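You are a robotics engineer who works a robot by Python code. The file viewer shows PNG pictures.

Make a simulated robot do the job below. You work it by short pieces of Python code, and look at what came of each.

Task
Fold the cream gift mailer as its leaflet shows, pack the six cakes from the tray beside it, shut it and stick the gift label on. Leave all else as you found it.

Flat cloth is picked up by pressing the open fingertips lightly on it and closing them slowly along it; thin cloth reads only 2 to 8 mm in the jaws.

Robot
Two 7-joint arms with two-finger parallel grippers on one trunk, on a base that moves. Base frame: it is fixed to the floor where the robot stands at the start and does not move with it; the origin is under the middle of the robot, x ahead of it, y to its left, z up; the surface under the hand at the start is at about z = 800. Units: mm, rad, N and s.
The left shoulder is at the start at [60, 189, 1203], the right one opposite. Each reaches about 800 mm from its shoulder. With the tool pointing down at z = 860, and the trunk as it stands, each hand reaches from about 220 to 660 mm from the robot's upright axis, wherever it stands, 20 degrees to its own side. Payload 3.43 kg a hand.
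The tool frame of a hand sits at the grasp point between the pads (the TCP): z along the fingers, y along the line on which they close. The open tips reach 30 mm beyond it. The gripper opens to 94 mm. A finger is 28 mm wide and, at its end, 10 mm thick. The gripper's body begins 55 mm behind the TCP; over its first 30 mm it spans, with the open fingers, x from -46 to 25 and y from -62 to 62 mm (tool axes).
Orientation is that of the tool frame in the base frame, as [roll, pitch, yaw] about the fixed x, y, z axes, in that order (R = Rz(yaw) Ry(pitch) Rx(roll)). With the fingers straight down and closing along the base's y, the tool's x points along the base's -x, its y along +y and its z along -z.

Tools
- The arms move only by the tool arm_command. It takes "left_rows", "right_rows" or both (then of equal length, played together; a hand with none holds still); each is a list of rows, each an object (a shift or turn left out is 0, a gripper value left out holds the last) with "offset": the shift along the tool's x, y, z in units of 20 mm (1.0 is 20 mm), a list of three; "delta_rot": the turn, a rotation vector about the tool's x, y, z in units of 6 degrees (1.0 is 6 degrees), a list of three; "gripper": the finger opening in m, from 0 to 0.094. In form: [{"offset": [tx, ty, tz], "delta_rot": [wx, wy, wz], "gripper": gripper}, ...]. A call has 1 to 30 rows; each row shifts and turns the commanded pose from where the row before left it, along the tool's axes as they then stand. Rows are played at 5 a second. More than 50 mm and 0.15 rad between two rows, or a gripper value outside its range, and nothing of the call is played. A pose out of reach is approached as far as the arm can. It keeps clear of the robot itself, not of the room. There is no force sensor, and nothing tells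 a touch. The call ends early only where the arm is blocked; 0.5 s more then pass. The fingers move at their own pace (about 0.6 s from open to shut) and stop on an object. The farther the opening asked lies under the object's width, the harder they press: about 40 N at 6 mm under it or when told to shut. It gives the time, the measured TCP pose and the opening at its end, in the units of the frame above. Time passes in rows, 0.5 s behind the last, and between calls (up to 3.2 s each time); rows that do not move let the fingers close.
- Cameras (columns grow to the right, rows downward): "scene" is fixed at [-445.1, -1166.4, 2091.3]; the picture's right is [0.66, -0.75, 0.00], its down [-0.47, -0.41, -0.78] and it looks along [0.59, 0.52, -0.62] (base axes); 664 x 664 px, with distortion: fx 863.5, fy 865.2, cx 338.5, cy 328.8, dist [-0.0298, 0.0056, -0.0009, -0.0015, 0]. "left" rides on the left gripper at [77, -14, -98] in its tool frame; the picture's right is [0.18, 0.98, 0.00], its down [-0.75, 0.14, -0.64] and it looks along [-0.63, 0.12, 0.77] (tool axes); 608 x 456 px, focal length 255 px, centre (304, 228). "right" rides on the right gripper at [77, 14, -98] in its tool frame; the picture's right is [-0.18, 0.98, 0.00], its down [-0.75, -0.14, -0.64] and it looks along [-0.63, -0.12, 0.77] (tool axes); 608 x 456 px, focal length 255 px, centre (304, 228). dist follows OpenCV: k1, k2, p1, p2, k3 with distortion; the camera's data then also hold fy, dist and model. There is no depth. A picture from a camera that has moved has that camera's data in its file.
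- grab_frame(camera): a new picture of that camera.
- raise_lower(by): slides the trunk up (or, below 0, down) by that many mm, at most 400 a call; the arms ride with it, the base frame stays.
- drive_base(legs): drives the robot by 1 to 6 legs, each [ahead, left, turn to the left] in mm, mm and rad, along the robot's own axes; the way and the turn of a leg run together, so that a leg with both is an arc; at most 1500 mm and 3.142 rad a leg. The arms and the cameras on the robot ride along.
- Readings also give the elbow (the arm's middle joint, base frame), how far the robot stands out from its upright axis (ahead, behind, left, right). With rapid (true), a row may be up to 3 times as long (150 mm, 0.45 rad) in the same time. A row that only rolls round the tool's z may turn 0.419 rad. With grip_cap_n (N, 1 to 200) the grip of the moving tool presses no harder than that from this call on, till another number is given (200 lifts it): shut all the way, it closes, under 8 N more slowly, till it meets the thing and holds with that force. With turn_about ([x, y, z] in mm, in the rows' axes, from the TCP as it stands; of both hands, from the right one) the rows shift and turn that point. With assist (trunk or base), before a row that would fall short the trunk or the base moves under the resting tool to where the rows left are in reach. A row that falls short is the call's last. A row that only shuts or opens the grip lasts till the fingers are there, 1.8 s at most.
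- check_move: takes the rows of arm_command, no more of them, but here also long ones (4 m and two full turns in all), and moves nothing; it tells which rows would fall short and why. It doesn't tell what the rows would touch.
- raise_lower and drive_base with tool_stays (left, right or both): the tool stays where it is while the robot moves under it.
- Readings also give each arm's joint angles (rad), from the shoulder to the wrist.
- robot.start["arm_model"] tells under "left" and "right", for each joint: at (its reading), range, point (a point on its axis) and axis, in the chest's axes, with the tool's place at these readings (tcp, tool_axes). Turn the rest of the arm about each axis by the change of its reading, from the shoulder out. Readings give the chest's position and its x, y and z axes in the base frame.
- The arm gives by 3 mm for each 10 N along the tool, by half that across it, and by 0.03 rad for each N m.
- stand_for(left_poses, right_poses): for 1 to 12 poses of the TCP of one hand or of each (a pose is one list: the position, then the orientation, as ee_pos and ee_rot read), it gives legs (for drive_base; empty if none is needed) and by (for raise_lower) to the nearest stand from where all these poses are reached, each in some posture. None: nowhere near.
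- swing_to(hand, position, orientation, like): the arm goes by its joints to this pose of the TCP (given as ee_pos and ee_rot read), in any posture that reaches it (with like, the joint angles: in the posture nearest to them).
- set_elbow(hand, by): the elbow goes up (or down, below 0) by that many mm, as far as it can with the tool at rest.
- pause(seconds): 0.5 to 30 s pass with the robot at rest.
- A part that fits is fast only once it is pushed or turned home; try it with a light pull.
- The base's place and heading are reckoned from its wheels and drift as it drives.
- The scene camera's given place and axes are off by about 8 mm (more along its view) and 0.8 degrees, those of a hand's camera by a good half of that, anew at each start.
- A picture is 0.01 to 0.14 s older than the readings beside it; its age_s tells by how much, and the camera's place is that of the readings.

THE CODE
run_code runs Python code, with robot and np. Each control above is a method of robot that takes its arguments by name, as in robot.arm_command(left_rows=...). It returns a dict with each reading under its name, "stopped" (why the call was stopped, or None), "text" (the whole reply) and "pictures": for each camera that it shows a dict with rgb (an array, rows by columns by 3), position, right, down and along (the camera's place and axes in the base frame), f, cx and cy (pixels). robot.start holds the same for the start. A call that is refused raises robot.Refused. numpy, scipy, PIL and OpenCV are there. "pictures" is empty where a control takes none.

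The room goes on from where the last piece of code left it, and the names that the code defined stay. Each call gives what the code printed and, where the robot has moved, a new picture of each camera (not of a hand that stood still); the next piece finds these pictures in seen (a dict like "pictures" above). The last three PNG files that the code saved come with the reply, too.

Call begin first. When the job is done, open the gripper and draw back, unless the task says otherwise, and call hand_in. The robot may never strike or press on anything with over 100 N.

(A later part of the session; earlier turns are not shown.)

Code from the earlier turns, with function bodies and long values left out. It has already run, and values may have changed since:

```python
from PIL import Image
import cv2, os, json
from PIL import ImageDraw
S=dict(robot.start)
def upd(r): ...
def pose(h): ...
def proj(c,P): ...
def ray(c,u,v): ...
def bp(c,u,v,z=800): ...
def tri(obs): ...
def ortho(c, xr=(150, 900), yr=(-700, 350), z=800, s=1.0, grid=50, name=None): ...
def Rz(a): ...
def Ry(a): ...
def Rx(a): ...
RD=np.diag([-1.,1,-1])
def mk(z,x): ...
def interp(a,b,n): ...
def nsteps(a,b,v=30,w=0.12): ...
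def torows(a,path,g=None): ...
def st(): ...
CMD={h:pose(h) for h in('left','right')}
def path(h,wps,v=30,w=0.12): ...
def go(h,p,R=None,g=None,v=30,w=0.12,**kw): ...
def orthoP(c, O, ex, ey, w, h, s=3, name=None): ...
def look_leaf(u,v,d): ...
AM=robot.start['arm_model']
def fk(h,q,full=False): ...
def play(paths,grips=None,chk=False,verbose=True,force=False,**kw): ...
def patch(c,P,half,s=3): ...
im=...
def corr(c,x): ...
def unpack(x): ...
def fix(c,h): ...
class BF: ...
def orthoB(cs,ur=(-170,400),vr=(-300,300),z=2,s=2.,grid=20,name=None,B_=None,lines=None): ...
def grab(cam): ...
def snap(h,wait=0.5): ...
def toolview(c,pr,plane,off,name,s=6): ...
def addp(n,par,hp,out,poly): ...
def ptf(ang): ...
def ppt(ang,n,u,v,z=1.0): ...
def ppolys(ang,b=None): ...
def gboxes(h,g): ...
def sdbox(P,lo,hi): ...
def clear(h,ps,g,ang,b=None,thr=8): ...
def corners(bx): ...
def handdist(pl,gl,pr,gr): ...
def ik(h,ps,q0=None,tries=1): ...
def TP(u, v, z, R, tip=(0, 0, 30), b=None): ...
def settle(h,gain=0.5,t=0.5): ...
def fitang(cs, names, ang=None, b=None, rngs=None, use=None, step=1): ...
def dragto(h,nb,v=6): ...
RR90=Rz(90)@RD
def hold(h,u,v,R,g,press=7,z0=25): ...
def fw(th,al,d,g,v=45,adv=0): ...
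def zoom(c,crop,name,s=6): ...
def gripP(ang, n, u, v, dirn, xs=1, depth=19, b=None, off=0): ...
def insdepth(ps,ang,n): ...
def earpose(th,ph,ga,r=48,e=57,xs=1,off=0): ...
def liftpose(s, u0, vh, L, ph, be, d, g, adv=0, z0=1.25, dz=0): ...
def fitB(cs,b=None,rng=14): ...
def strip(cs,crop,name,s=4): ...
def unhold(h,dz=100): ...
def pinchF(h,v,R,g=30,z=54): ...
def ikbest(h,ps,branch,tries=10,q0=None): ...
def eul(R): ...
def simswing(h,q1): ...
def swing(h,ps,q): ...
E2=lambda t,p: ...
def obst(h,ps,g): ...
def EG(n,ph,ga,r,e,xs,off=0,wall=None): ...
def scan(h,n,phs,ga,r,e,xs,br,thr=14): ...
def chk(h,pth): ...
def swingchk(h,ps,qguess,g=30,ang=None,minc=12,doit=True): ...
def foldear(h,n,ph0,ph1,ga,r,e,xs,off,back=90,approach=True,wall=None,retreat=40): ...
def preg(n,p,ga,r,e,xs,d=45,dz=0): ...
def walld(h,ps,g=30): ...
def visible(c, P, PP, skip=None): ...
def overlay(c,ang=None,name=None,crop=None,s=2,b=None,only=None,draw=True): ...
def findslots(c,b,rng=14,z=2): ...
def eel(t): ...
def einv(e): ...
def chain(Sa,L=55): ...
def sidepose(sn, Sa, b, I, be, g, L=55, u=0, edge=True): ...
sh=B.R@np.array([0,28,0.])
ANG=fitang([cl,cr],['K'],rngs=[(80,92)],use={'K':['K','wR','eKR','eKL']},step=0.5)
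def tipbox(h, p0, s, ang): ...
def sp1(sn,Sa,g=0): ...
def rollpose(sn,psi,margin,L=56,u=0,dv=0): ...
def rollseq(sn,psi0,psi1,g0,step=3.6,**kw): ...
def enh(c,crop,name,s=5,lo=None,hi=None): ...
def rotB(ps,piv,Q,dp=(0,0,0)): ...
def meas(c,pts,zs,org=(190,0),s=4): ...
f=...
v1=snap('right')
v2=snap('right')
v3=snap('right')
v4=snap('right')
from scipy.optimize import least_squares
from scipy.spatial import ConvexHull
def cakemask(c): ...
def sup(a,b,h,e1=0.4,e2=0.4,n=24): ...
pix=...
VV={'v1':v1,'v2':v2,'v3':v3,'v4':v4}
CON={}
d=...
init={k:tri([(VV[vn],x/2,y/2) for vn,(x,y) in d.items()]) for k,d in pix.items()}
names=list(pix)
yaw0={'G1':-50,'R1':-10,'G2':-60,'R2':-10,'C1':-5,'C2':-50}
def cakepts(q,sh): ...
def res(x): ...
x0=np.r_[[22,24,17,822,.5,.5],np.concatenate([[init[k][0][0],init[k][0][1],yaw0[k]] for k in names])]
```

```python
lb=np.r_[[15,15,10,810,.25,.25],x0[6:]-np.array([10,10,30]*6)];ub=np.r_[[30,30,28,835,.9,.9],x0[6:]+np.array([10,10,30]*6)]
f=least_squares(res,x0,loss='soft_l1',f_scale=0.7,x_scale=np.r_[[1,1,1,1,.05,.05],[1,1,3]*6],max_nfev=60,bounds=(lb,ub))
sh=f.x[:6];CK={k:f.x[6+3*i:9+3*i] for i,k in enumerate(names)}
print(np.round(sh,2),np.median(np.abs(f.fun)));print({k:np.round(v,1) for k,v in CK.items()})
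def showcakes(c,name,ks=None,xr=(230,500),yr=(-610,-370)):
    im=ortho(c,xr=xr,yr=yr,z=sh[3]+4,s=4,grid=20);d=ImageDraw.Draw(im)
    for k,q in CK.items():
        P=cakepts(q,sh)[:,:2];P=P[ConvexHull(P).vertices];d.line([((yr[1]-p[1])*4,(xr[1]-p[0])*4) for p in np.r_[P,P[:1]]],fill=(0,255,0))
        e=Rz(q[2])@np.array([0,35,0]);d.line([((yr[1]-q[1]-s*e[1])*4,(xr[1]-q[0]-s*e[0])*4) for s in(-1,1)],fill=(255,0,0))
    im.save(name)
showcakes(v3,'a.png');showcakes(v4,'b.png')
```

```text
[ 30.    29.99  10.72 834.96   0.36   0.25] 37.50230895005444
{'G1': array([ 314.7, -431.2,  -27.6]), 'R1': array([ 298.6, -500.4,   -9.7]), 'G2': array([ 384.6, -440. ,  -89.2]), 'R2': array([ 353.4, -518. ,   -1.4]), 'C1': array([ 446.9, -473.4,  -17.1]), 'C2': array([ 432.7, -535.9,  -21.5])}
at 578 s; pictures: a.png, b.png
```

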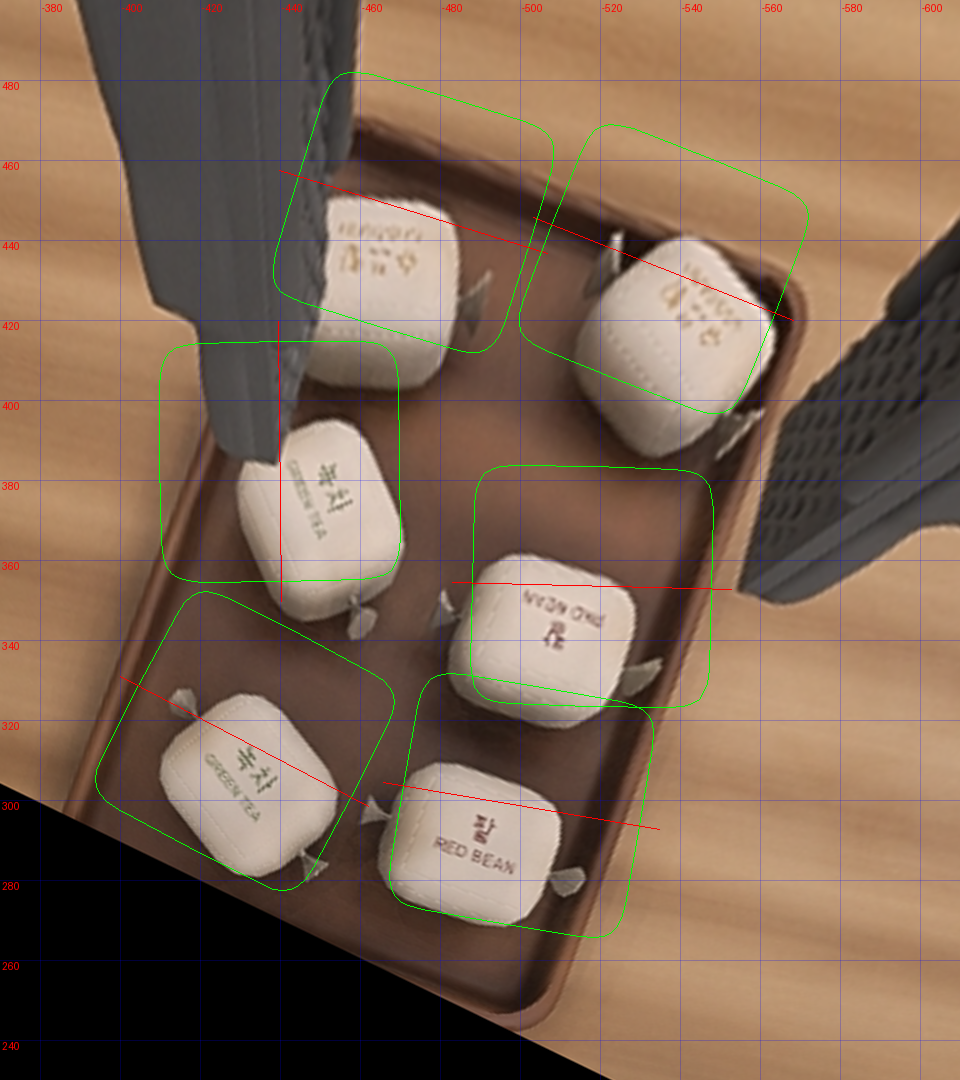

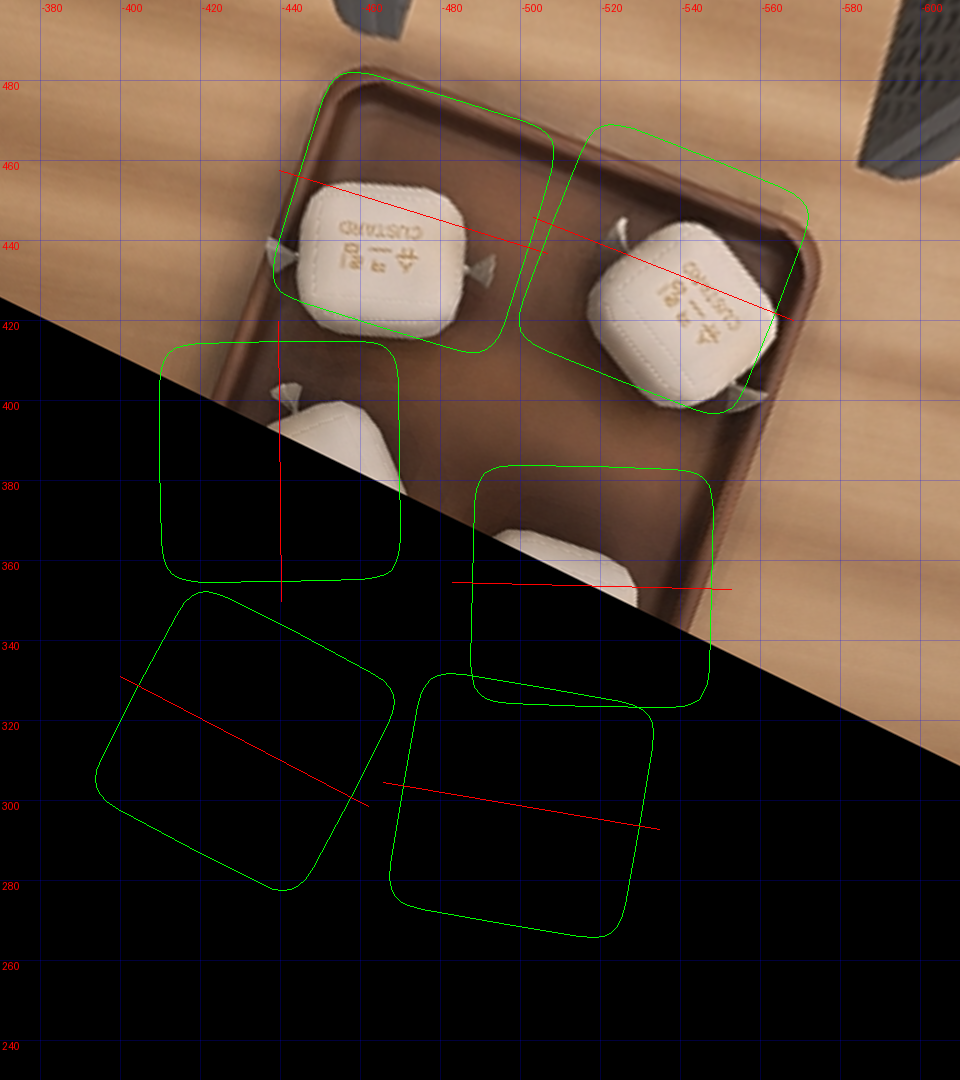

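```python
from scipy import ndimage as ndi
def cakemask(c):
    a=cv2.GaussianBlur(c['rgb'],(0,0),0.6).astype(float)
    m=((a[...,2]>88)&(a[...,2]/a[...,0]>0.70)&(a[...,0]-a[...,2]>12))
    m=ndi.binary_fill_holes(m).astype(np.uint8)
    return cv2.morphologyEx(m,cv2.MORPH_OPEN,cv2.getStructuringElement(cv2.MORPH_ELLIPSE,(13,13)))
ims={vn:VV[vn]['rgb'].copy() for vn in VV}
for k,d in pix.items():
    for vn,(x,y) in d.items():
        m=cakemask(VV[vn]);n,lab=cv2.connectedComponents(m);l=lab[y//2,x//2]
        cs_=cv2.findContours((lab==l).astype(np.uint8),cv2.RETR_EXTERNAL,cv2.CHAIN_APPROX_NONE)[0][0][:,0]
        CON[k,vn]=cs_[::3].astype(float);ims[vn][cs_[:,1],cs_[:,0]]=(0,255,0);print(k,vn,l,len(cs_),end='; ')
Image.fromarray(np.vstack([np.hstack([ims['v1'],ims['v2']]),np.hstack([ims['v3'],ims['v4']])])).save('c.png')
x0[:6]=[18,20,17,822,.5,.5]
f=least_squares(res,x0,loss='soft_l1',f_scale=0.7,x_scale=np.r_[[1,1,1,1,.05,.05],[1,1,3]*6],max_nfev=60,bounds=(lb,ub))
sh=f.x[:6];CK={k:f.x[6+3*i:9+3*i] for i,k in enumerate(names)}
print(np.round(sh,2),np.median(np.abs(f.fun)));print({k:np.round(v,1) for k,v in CK.items()})
showcakes(v3,'a.png')
```

```text
G1 v1 3 158; G1 v2 2 125; G1 v3 1 194; R1 v1 2 178; R1 v2 6 115; R1 v3 2 192; G2 v1 6 111; G2 v2 4 130; G2 v3 3 136; R2 v1 5 137; R2 v2 7 106; R2 v3 4 148; C1 v1 9 96; C1 v2 5 125; C1 v4 3 180; C2 v1 8 102; C2 v3 7 109; C2 v4 4 160; [ 18.96  21.26  10.   827.41   0.9    0.56] 0.5249408890751894
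{'G1': array([ 305.2, -431.4,  -51.1]), 'R1': array([ 289.2, -490.5,  -17.5]), 'G2': array([ 376.2, -450.4,  -65.7]), 'R2': array([ 343.8, -510.1,  -19.6]), 'C1': array([ 437.8, -464.8,   -5.8]), 'C2': array([ 423.4, -545.2,  -53.8])}
at 578 s; pictures: c.png, a.png
```

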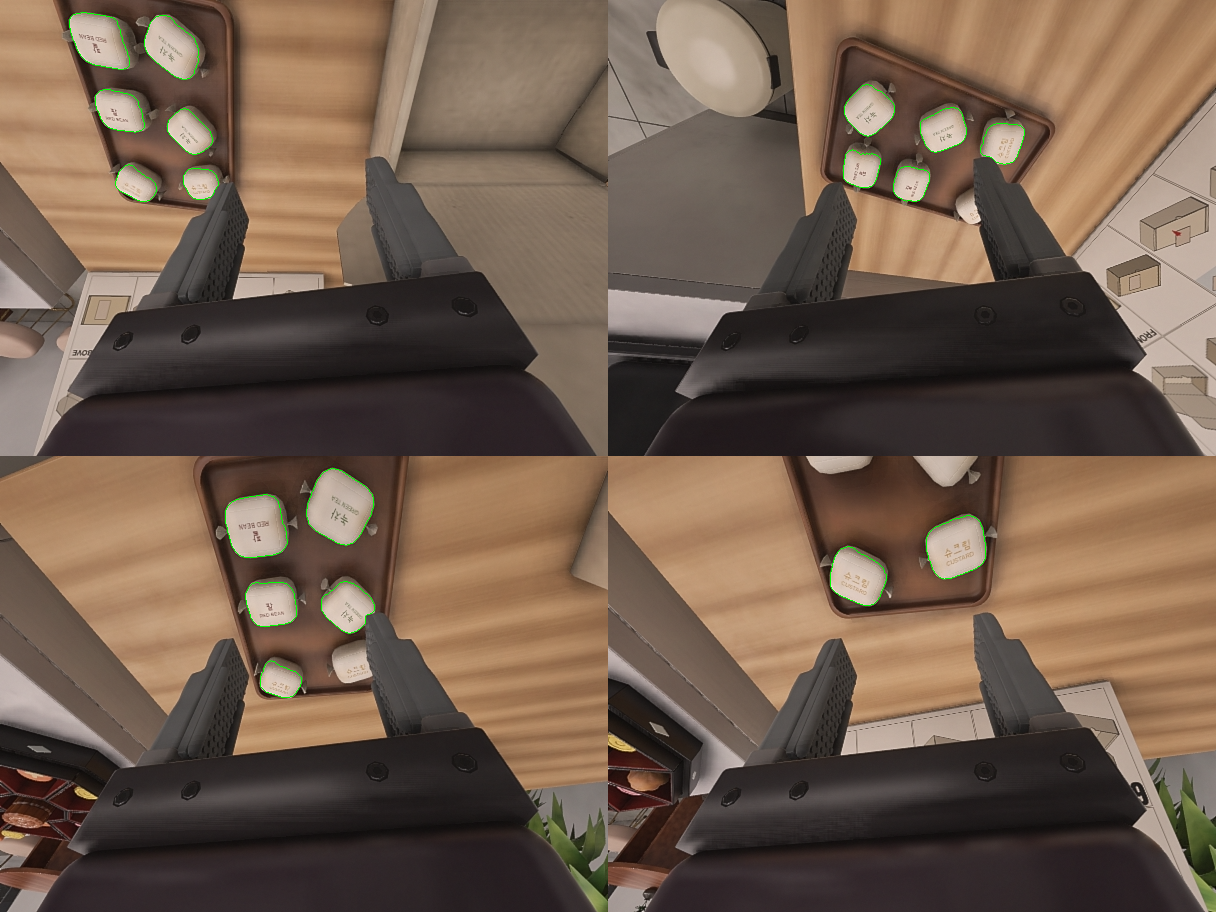

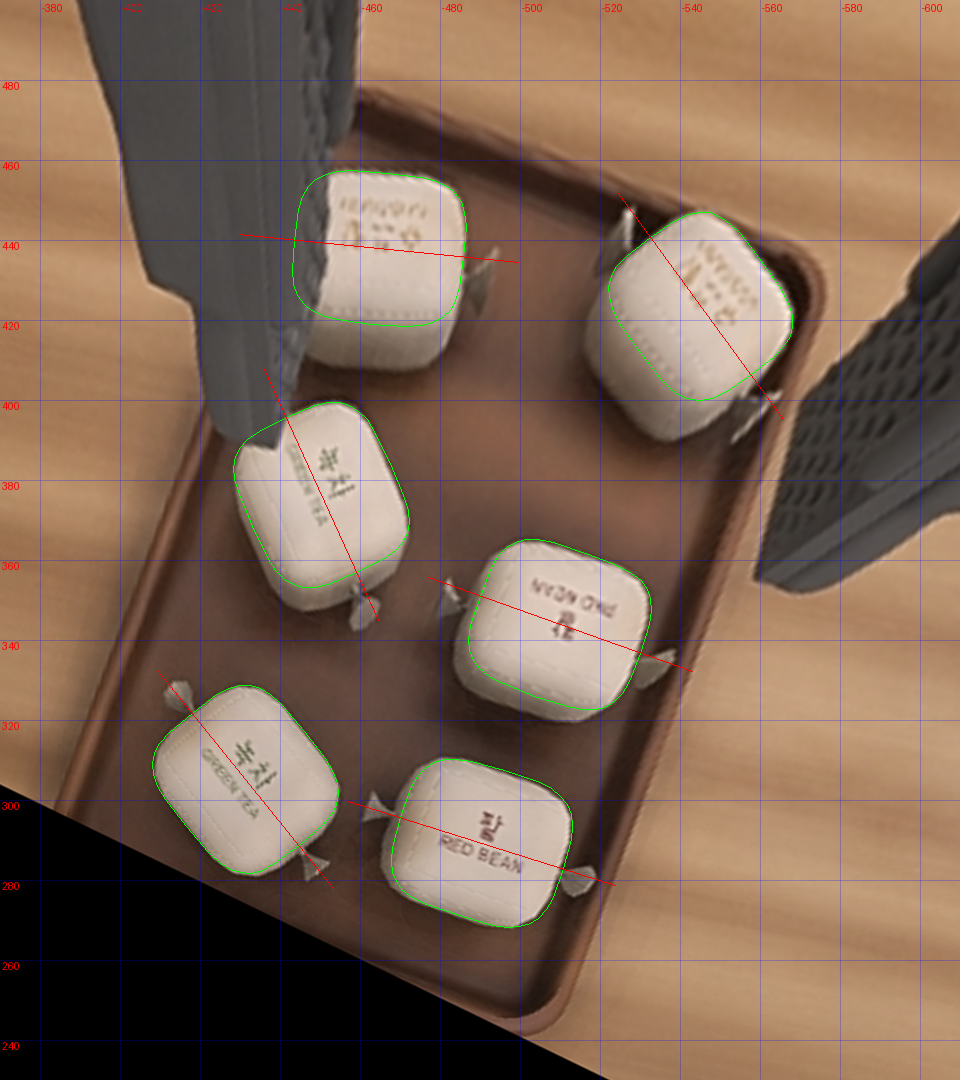

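```python
def traymask(c):
    a=cv2.GaussianBlur(c['rgb'],(0,0),0.7).astype(float);return a
# rounded-rectangle fit of the tray's outer rim by the dark-to-light step
def rrect(q,n=200):
    x,y,yaw,a,b,r=q[:6];pts=[];nr=[]
    for sx,sy,a0 in[(1,1,0),(-1,1,90),(-1,-1,180),(1,-1,270)]:
        for t in np.radians(a0+np.linspace(0,90,6)):
            pts.append([sx*(a-r)+r*np.cos(t),sy*(b-r)+r*np.sin(t),0])
    pts=np.array(pts);out=[]
    for i in range(len(pts)):
        L=np.linalg.norm(pts[(i+1)%len(pts)]-pts[i]);out+=list(np.linspace(pts[i],pts[(i+1)%len(pts)],max(1,int(L/4)),endpoint=False))
    return np.array(out)@Rz(yaw).T+[x,y,0]
for z in (810,816):
    o=[np.array(ortho(c,xr=(230,510),yr=(-610,-360),z=z,s=2.4,grid=20)) for c in (v2,v4,v3,v1)]
    Image.fromarray(np.hstack([np.stack([o[0][...,1],o[1][...,1],o[1][...,1]],-1),np.stack([o[2][...,1],o[3][...,1],o[3][...,1]],-1)])).save('a.png' if z==810 else 'b.png')
```

```text
at 578 s; pictures: a.png, b.png
```

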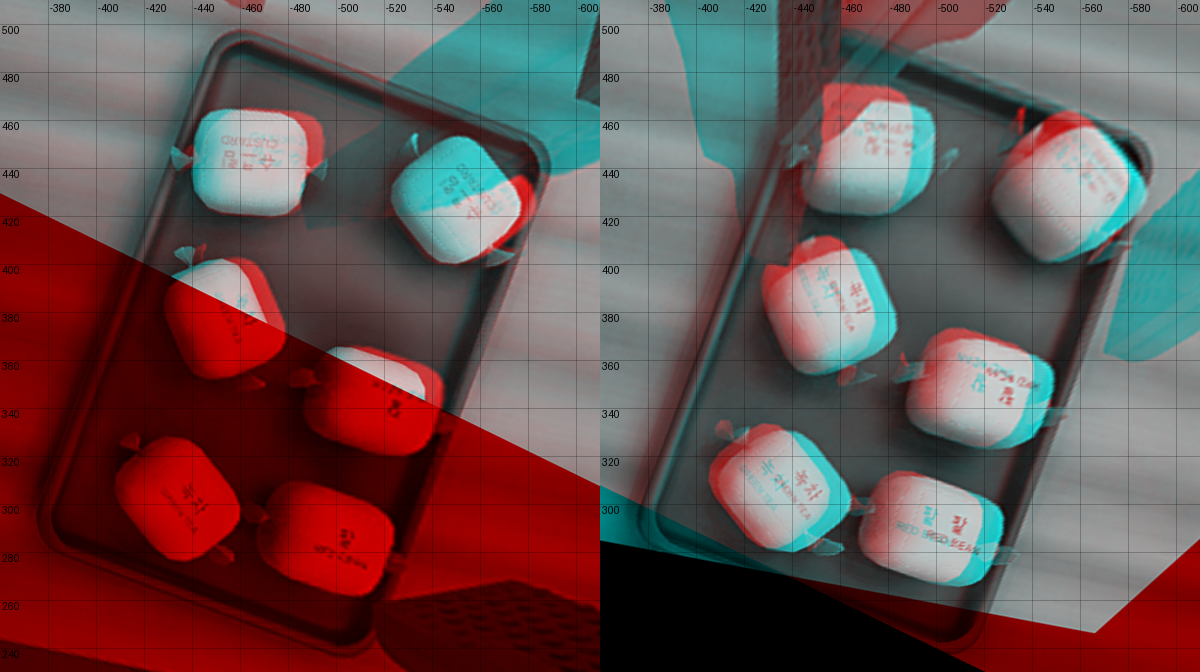

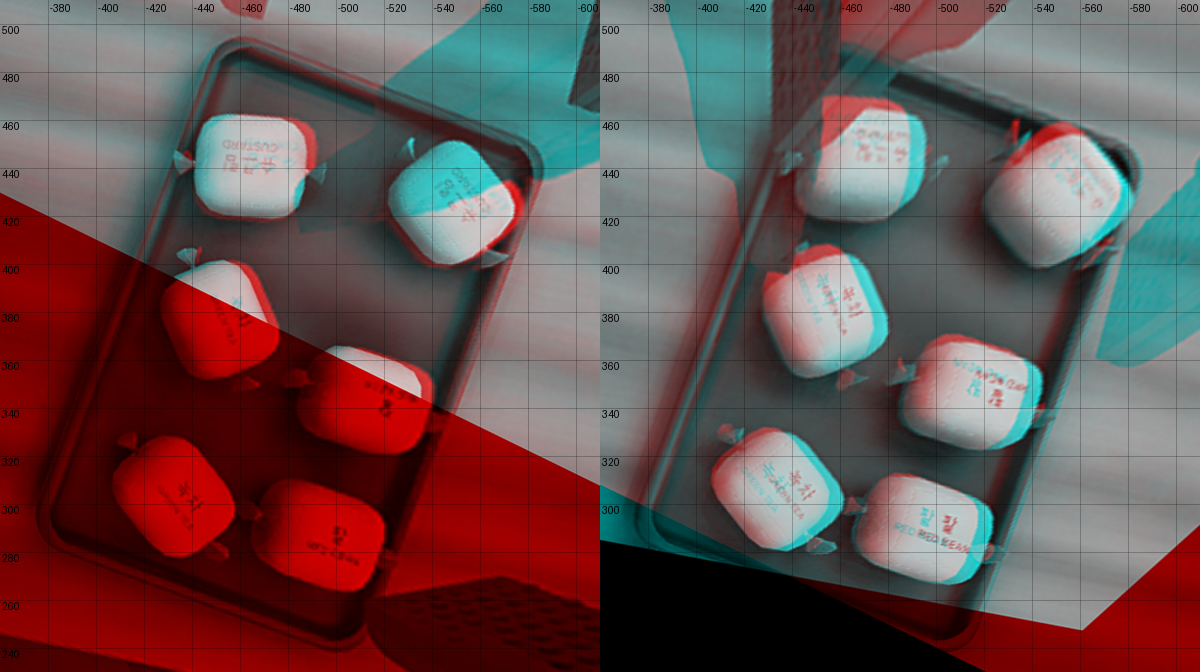

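```python
def showfoot(c,name,g=46,z=816,dy={}):
    xr=(230,510);yr=(-610,-360);s=4
    im=ortho(c,xr=xr,yr=yr,z=z,s=s,grid=0);d=ImageDraw.Draw(im)
    T=lambda P:[((yr[1]-p[1])*s,(xr[1]-p[0])*s) for p in P]
    for k,q in CK.items():
        P=cakepts(q,sh)[:,:2];P=P[ConvexHull(P).vertices];d.line(T(np.r_[P,P[:1]]),fill=(0,255,0))
        for sg in(-1,1):
            F=np.array([[g/2,-14,0],[g/2+10,-14,0],[g/2+10,14,0],[g/2,14,0],[g/2,-14,0]])*[sg,1,1]
            d.line(T(F@Rz(q[2]+dy.get(k,0)).T+[q[0],q[1],0]),fill=(0,255,255))
    im.save(name)
showfoot(v2,'a.png');showfoot(v4,'b.png')
```

```text
at 578 s; pictures: a.png, b.png
```

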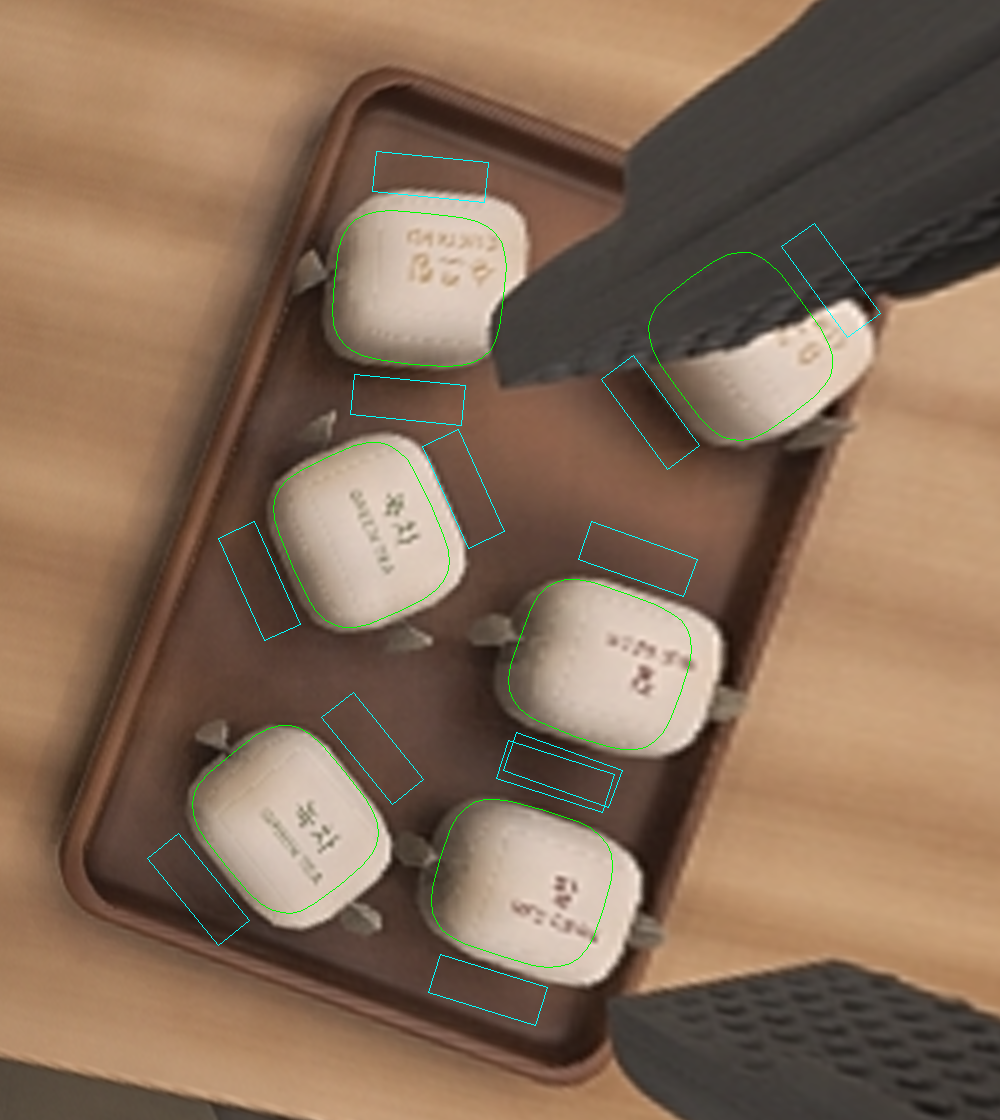

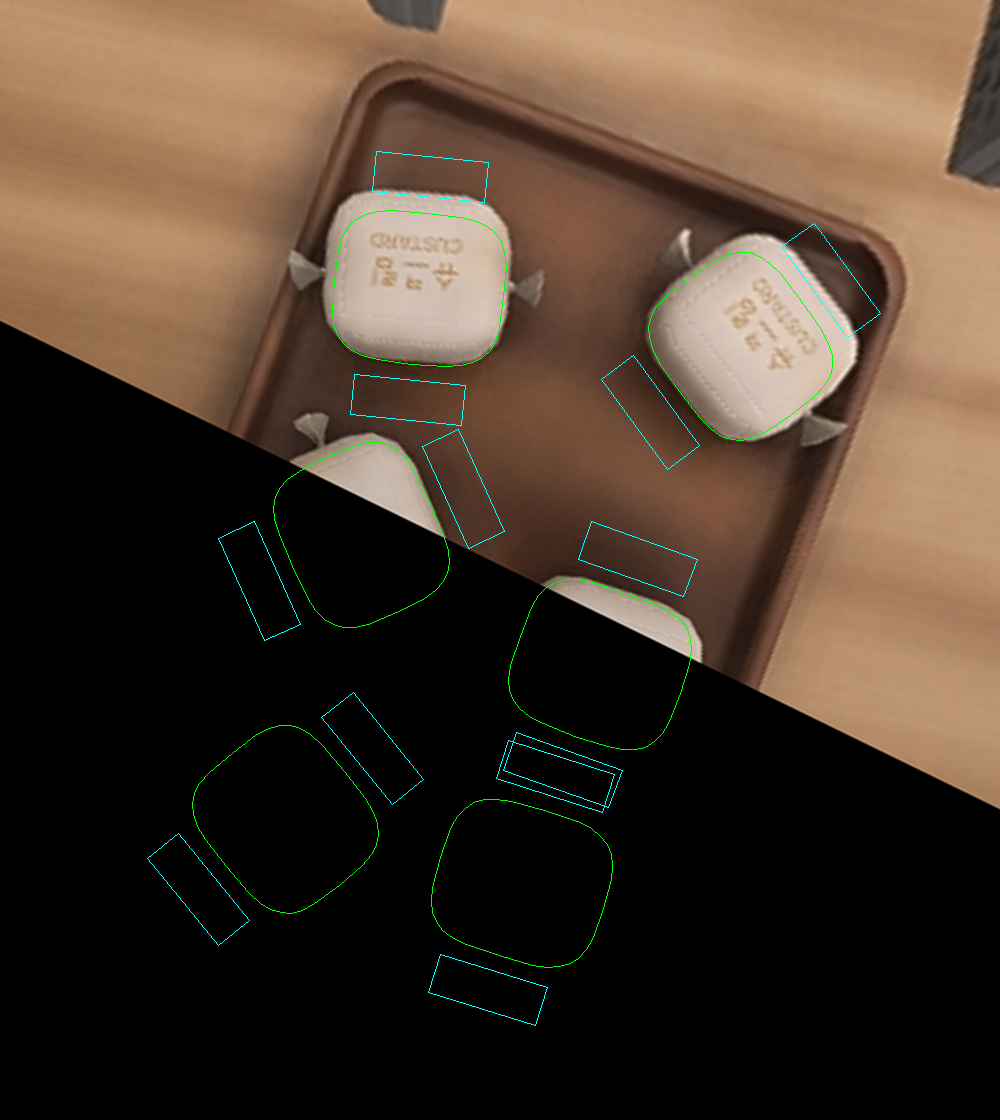

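```python
B=BF(394.3,-128.3,-10.22)
def cakepose(k,z):
    q=CK[k];R=Rz(q[2]+90)@RD
    return np.array([q[0],q[1],z+30])+1.3*R[:,1],R
def cakeov(c,k,name):
    im=Image.fromarray(c['rgb']).resize((1216,912),Image.BICUBIC);d=ImageDraw.Draw(im)
    P=sup(19,21.3,16.5,0.5,0.56,32)@Rz(CK[k][2]).T+[CK[k][0],CK[k][1],820.7];uv=proj(c,P);uv=uv[ConvexHull(uv).vertices]
    d.line([tuple((p+.5)*2) for p in np.r_[uv,uv[:1]]],fill=(0,255,0));im.crop((300,0,950,560)).resize((975,840)).save(name)
def hover(k,g=47):
    p,R=cakepose(k,850)
    play({'right':path('right',[(np.array([p[0],p[1],925.]),R),(p,R)],v=22,w=0.14)},{'right':g},verbose=False)
    settle('right',0.7)
    c=snap('right',0);cakeov(c,k,'a.png');return c
print(AM['right']['range'])
c=hover('C1')
```

```text
[[-2.25147, 2.25147], [-0.31416, 2.70526], [-0.45379, 1.65806], [0.03491, 2.56563], [-2.86234, 2.86234], [-2.00713, 0.95993], [-3.00197, 3.00197]]
settle right [0.1 1.1 1.2] [-0.29 -0.06 -0.17]
at 582 s; pictures: scene, right, a.png
```

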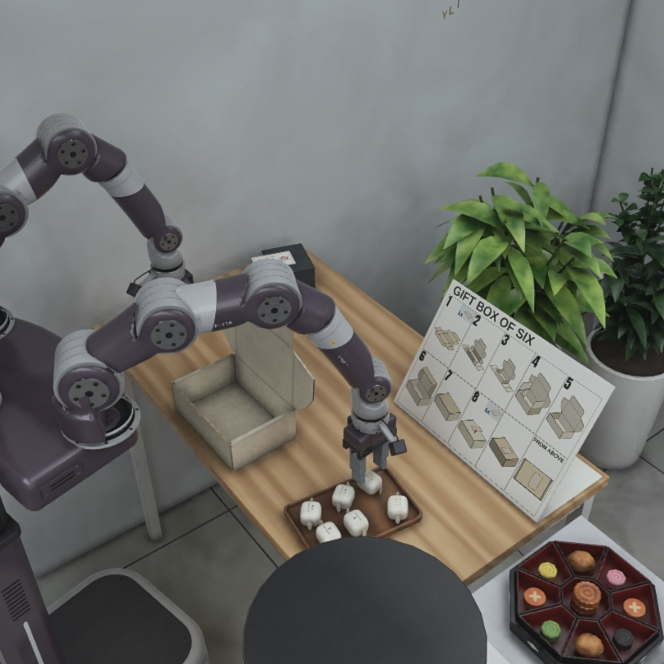

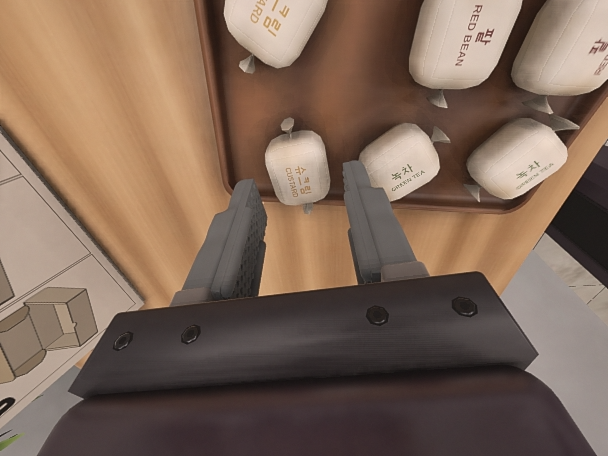

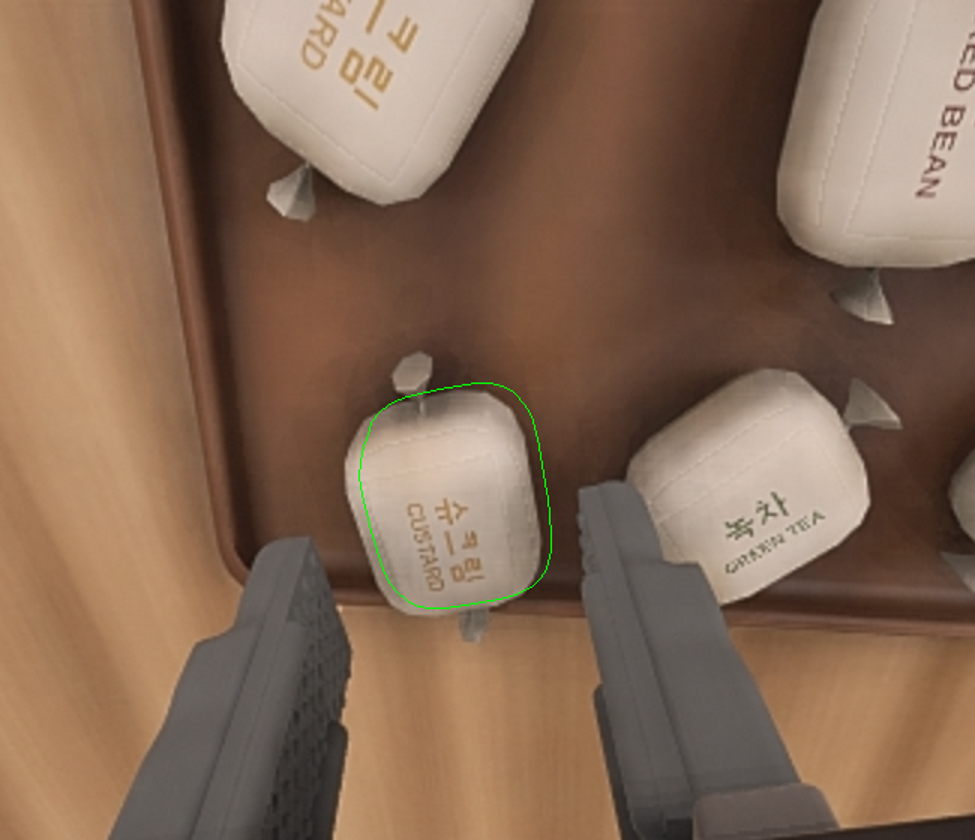

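```python
SUP=sup(19,21.3,16.5,0.5,0.56,32)
def refine(c,q,z=820.7,rng=5,verbose=True):
    g=cv2.GaussianBlur(np.log(c['rgb'][...,2].astype(np.float32)+5),(0,0),0.8)
    def score(q):
        uv=proj(c,SUP@Rz(q[2]).T+[q[0],q[1],z]);uv=uv[ConvexHull(uv).vertices]
        e=np.roll(uv,-1,0)-uv;L=np.linalg.norm(e,axis=1);n=np.stack([e[:,1],-e[:,0]],1)/L[:,None];m=uv+e/2
        if ((m-m.mean(0))*n).sum()<0: n=-n
        f=lambda P:cv2.remap(g,P[None,:,0].astype(np.float32),P[None,:,1].astype(np.float32),1)[0]
        return (np.clip(f(m-1.5*n)-f(m+1.5*n),-.5,.7)*L).sum()/L.sum()
    q=np.array(q,float);best=(score(q),q)
    for stp,n_ in((1.25,int(rng/1.25)),(0.4,3)):
        q0=best[1]
        for dx in np.arange(-n_,n_+1)*stp:
            for dy in np.arange(-n_,n_+1)*stp:
                for da in (-3*stp,0,3*stp):
                    qq=q0+[dx,dy,da];s=score(qq)
                    if s>best[0]: best=(s,qq)
    if verbose: print('refine',np.round(best[1]-q,1),round(float(best[0]),2))
    return best[1]
CK['C1']=refine(c,CK['C1']);cakeov(c,'C1','b.png')
def grasp(k,z=812):
    p,R=cakepose(k,845);go('right',p,R,v=6,verbose=False)
    go('right',*cakepose(k,z),v=8)
    go('right',*CMD['right'],g=0,grip_cap_n=7)
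    upd(robot.pause(seconds=0.6));print('w',S['right_gripper_width'])
grasp('C1')
c=snap('right',0)
```

```text
refine [2.9 0.9 2.6] 0.65
right at [ 439.4 -463.6  841.8] err [-0.1  0.3 -0.2] [ 0.5  0.  -0.1] w 47.0
right at [ 439.7 -463.7  841.7] err [ 0.2  0.2 -0.3] [ 0.5  0.1 -0.1] w 42.4
w 42.3
at 585 s; pictures: scene, right, b.png
```

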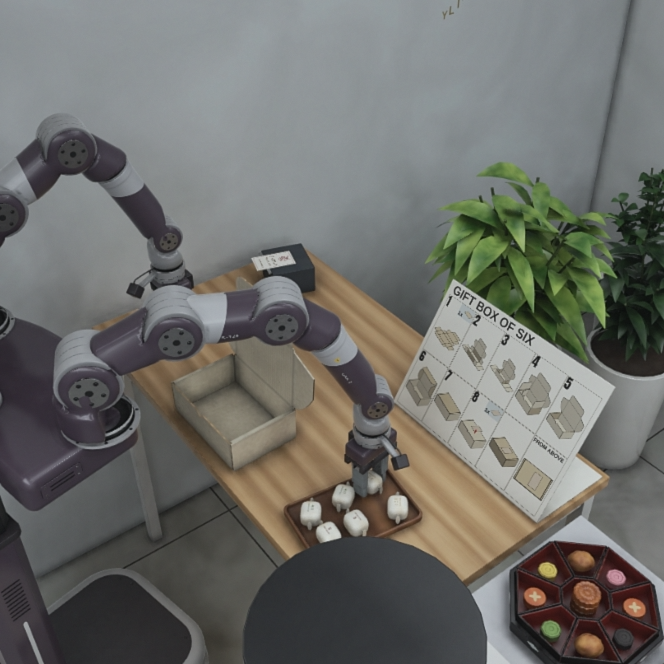

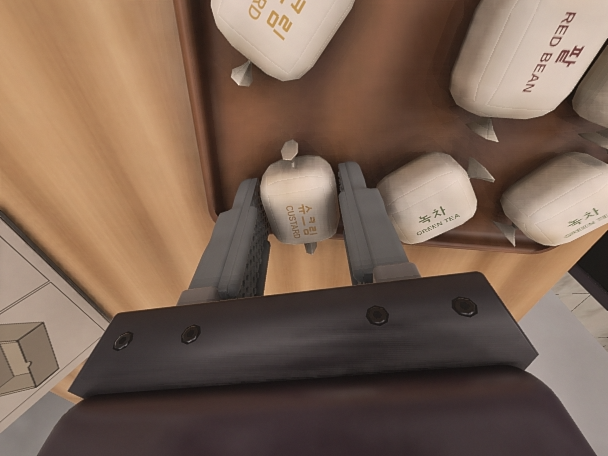

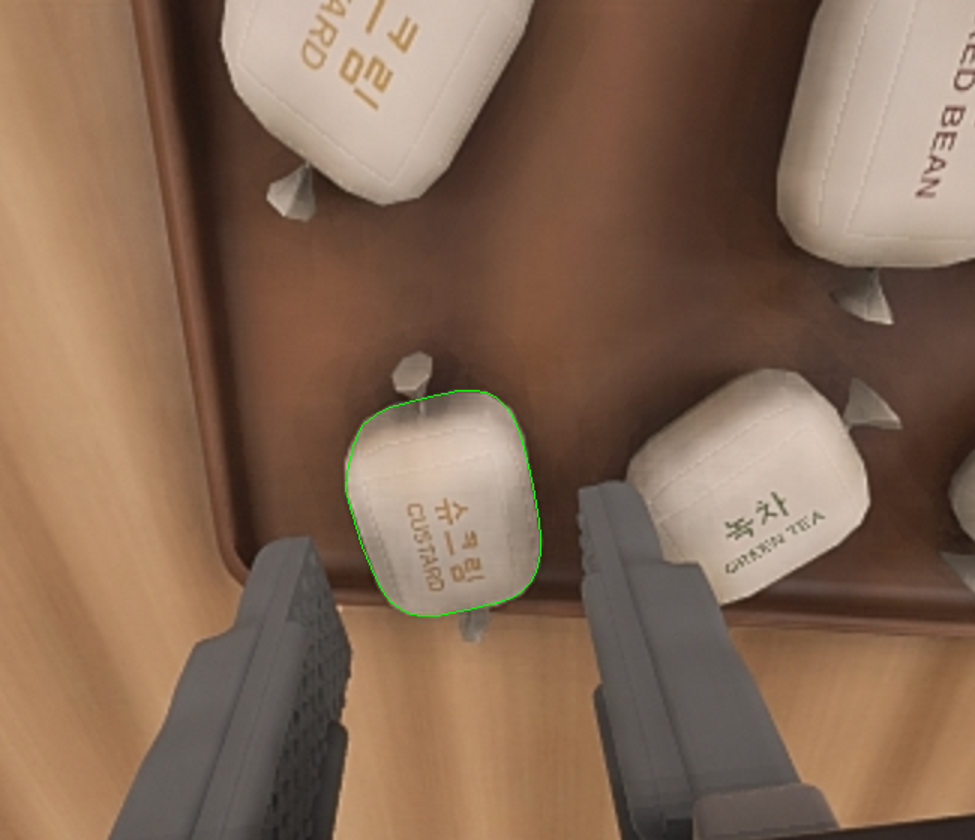

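```python
zoom(c,(220,120,400,280),'a.png',5)
go('right',CMD['right'][0]+[0,0,25],None,v=6)
c=snap('right',0.5);zoom(c,(220,120,400,280),'b.png',5)
```

```text
right at [ 439.1 -462.8  866.9] err [-0.4  1.1 -0.1] [ 0.5  0.1 -0.1] w 42.3
at 587 s; pictures: scene, right, a.png, b.png
```

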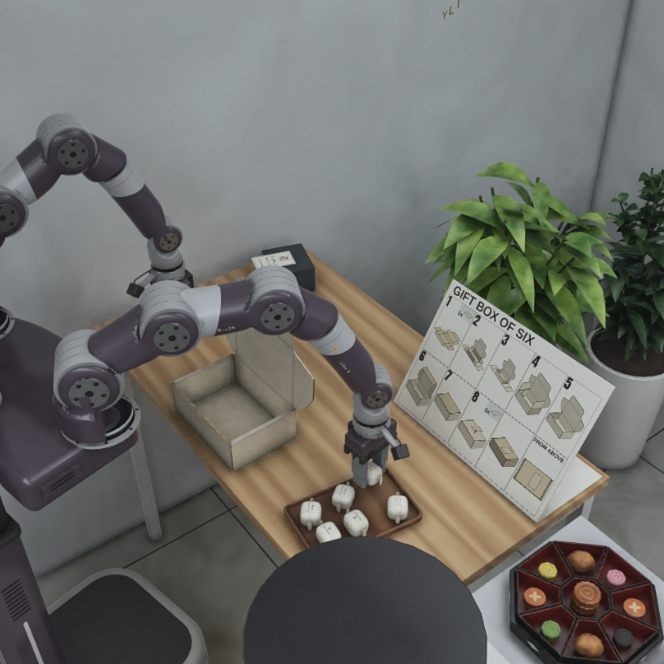

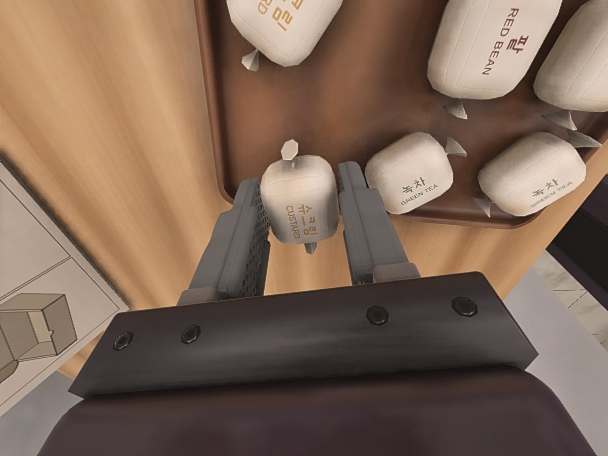

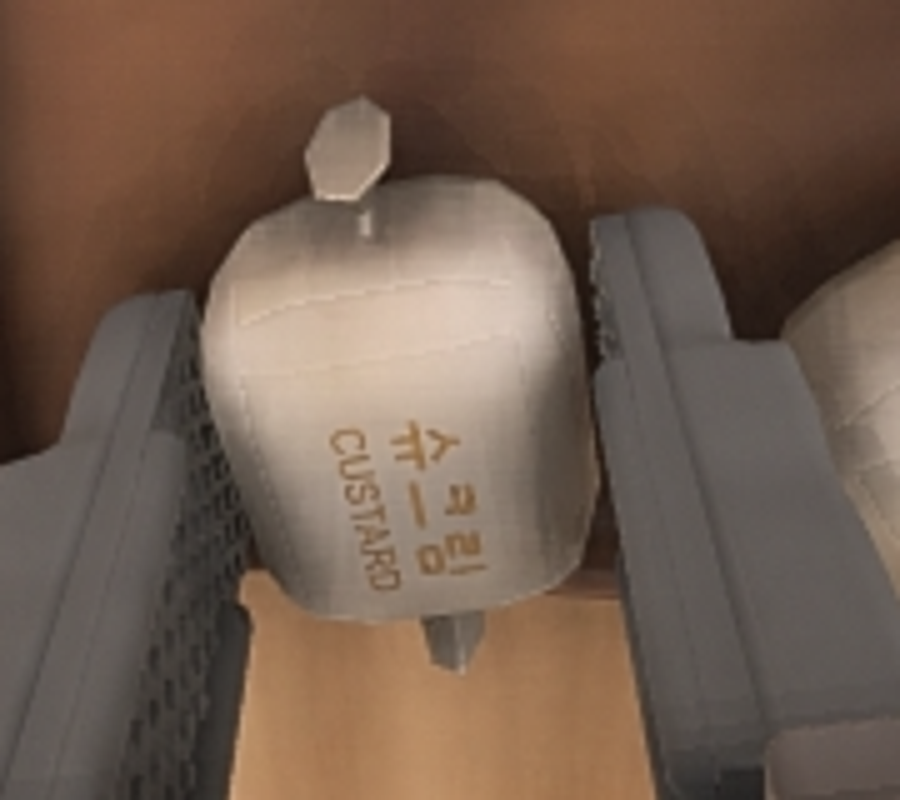

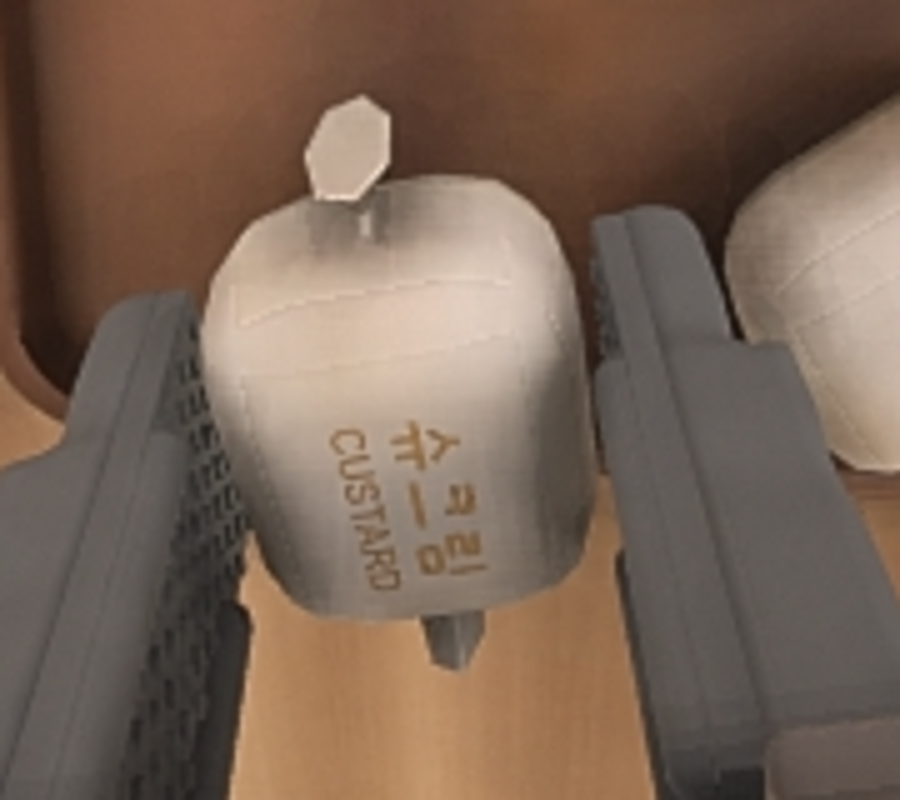

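```python
SLOT={'C1':(24,59),'C2':(-36,59),'G2':(24,0),'G1':(-36,0),'R2':(24,-59),'R1':(-36,-59)}
RP=Rz(-9)@RR90
def place(k,ztip=10.5,look=True):
    u,v=SLOT[k];p,R=CMD['right']
    tg=TP(u,v,ztip,RP,tip=(0,-1.3,30));hi=(np.array([tg[0][0],tg[0][1],942.]),tg[1])
    mid=TP(min(u,10),-235,112,RP)
    pth=path('right',[(np.array([p[0],p[1],915.]),R),mid,hi],v=22,w=0.12)
    bad=[(i,clear('right',q,42,ANG,thr=1)) for i,q in enumerate(pth) if clear('right',q,42,ANG,thr=1)]
    if bad: print(bad);raise RuntimeError('not clear')
    play({'right':pth},verbose=False);settle('right',0.7,0.5)
    go('right',tg[0]+[0,0,32],tg[1],v=14,verbose=False);go('right',*tg,v=6)
    go('right',*tg,g=49,verbose=False)
    go('right',tg[0]+[0,0,35],tg[1],v=10,verbose=False);go('right',*hi,v=20)
print(clear('right',TP(24,59,10.5,RP),49,ANG,thr=8),clear('right',TP(-36,-59,10.5,RP),49,ANG,thr=8))
print(handdist(pose('left'),44,TP(24,59,112,RP),49))
go('left',*TP(-10,260,170,RD),v=25)
place('C1')
c=snap('right',0);overlay(c,name='a.png',s=1.6)
```

```text
{'lid': (6.1, 'body')} {'F': (-2.8, 'fin+')}
(32.6, 'body', 'blk')
left at [ 429.9  129.4 1000.1] err [-0.7  0.1  0.1] [-0.1  0.   0. ] w 44.3
settle right [-1.   0.5  3.1] [0.07 0.19 0.24]
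right at [428.3 -74.5 839.3] err [ 1.1 -0.4 -1.2] [-0.1 -0.4 -0.3] w 42.3
right at [426.7 -74.2 940.4] err [-0.5 -0.1 -1.6] [-0.1 -0.4 -0.3] w 49.1
at 601 s; pictures: scene, right, left, a.png
```

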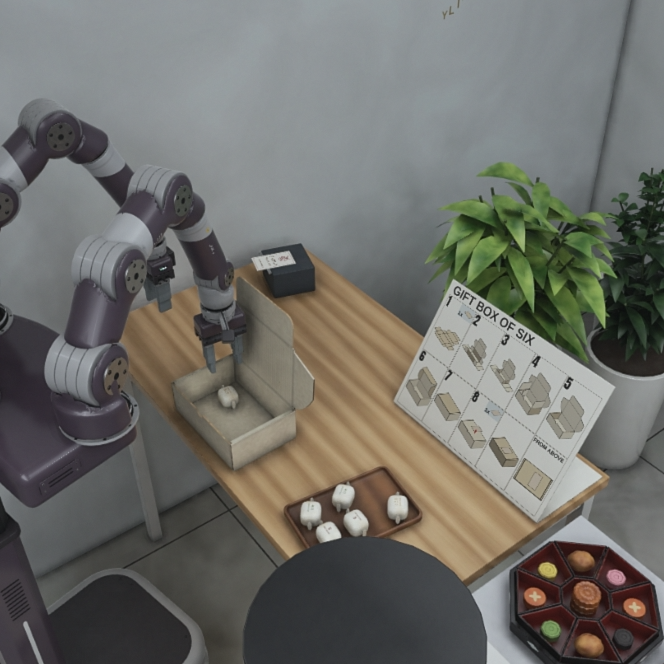

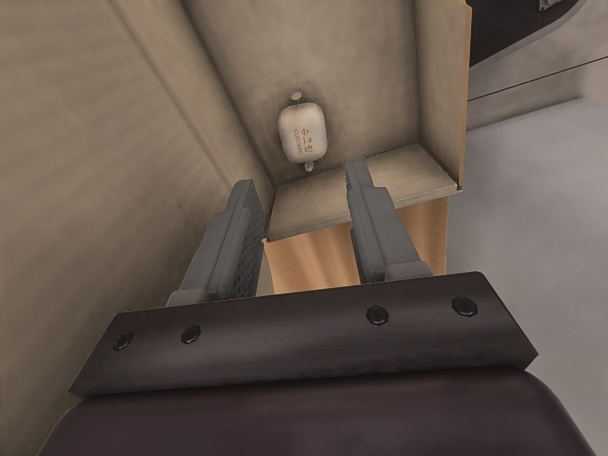

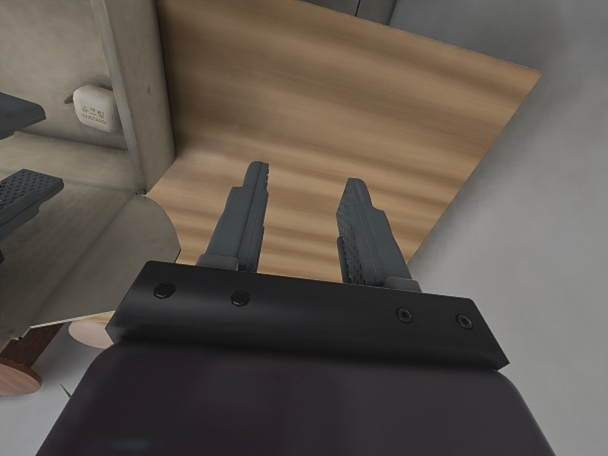

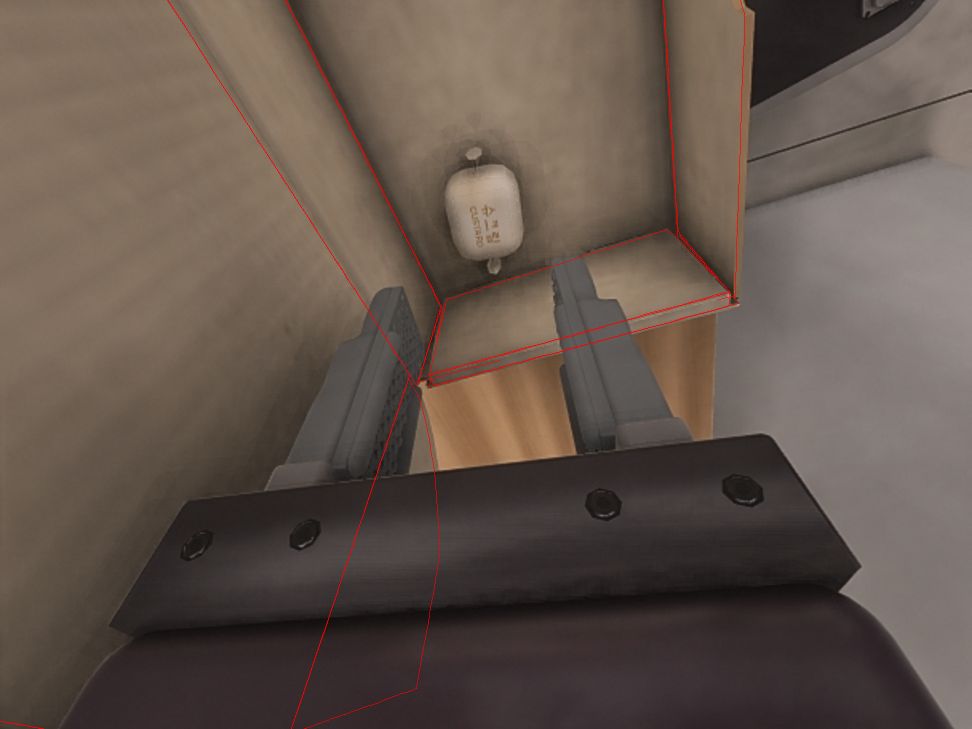

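```python
SLOT={'C1':(24,59),'C2':(-32,59),'G2':(27,0),'G1':(-32,0),'R2':(27,-59),'R1':(-32,-59)}
def totray(k,g=50):
    p,R=cakepose(k,850)
    mid=TP(5,-235,112,RP)
    pth=path('right',[mid,(np.array([p[0],p[1],915.]),R),(p,R)],v=28,w=0.14)
    bad=[(i,clear('right',q,50,ANG,thr=1)) for i,q in enumerate(pth) if clear('right',q,50,ANG,thr=1)]
    if bad: print(bad);raise RuntimeError('not clear')
    play({'right':pth},{'right':g},verbose=False);settle('right',0.7)
    c=snap('right',0);CK[k]=refine(c,CK[k]);cakeov(c,k,'a.png');return c
def place(k,ztip=10.8):
    u,v=SLOT[k];p,R=CMD['right']
    tg=TP(u,v,ztip,RP,tip=(0,-1.3,30));hi=(np.array([tg[0][0],tg[0][1],942.+(ztip-10.8)]),tg[1])
    mid=TP(min(u,10),-235,112+(ztip-10.8),RP)
    pth=path('right',[(np.array([p[0],p[1],915.]),R),mid,hi],v=22,w=0.12)
    bad=[(i,clear('right',q,42,ANG,thr=0)) for i,q in enumerate(pth) if clear('right',q,42,ANG,thr=0)]
    if bad: print(bad);raise RuntimeError('not clear')
    play({'right':pth},verbose=False);settle('right',0.7,0.5)
    if S['right_gripper_width']<35: raise RuntimeError('lost')
    go('right',tg[0]+[0,0,36],tg[1],v=14,verbose=False);settle('right',0.5);go('right',*tg,v=6)
    sh_=B.R@np.array([1.5 if u<0 else 0,0,0])
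    go('right',tg[0]+sh_,tg[1],g=47,verbose=False);upd(robot.pause(seconds=0.5))
    go('right',tg[0]+sh_+[0,0,35],tg[1],v=8,verbose=False);go('right',hi[0]+sh_,hi[1],v=20)
c=totray('C2',49)
```

```text
settle right [-0.5  0.1 -2.7] [-0.09 -0.13  0.08]
refine [2.1 1.2 5. ] 0.69
at 606 s; pictures: scene, right, a.png
```

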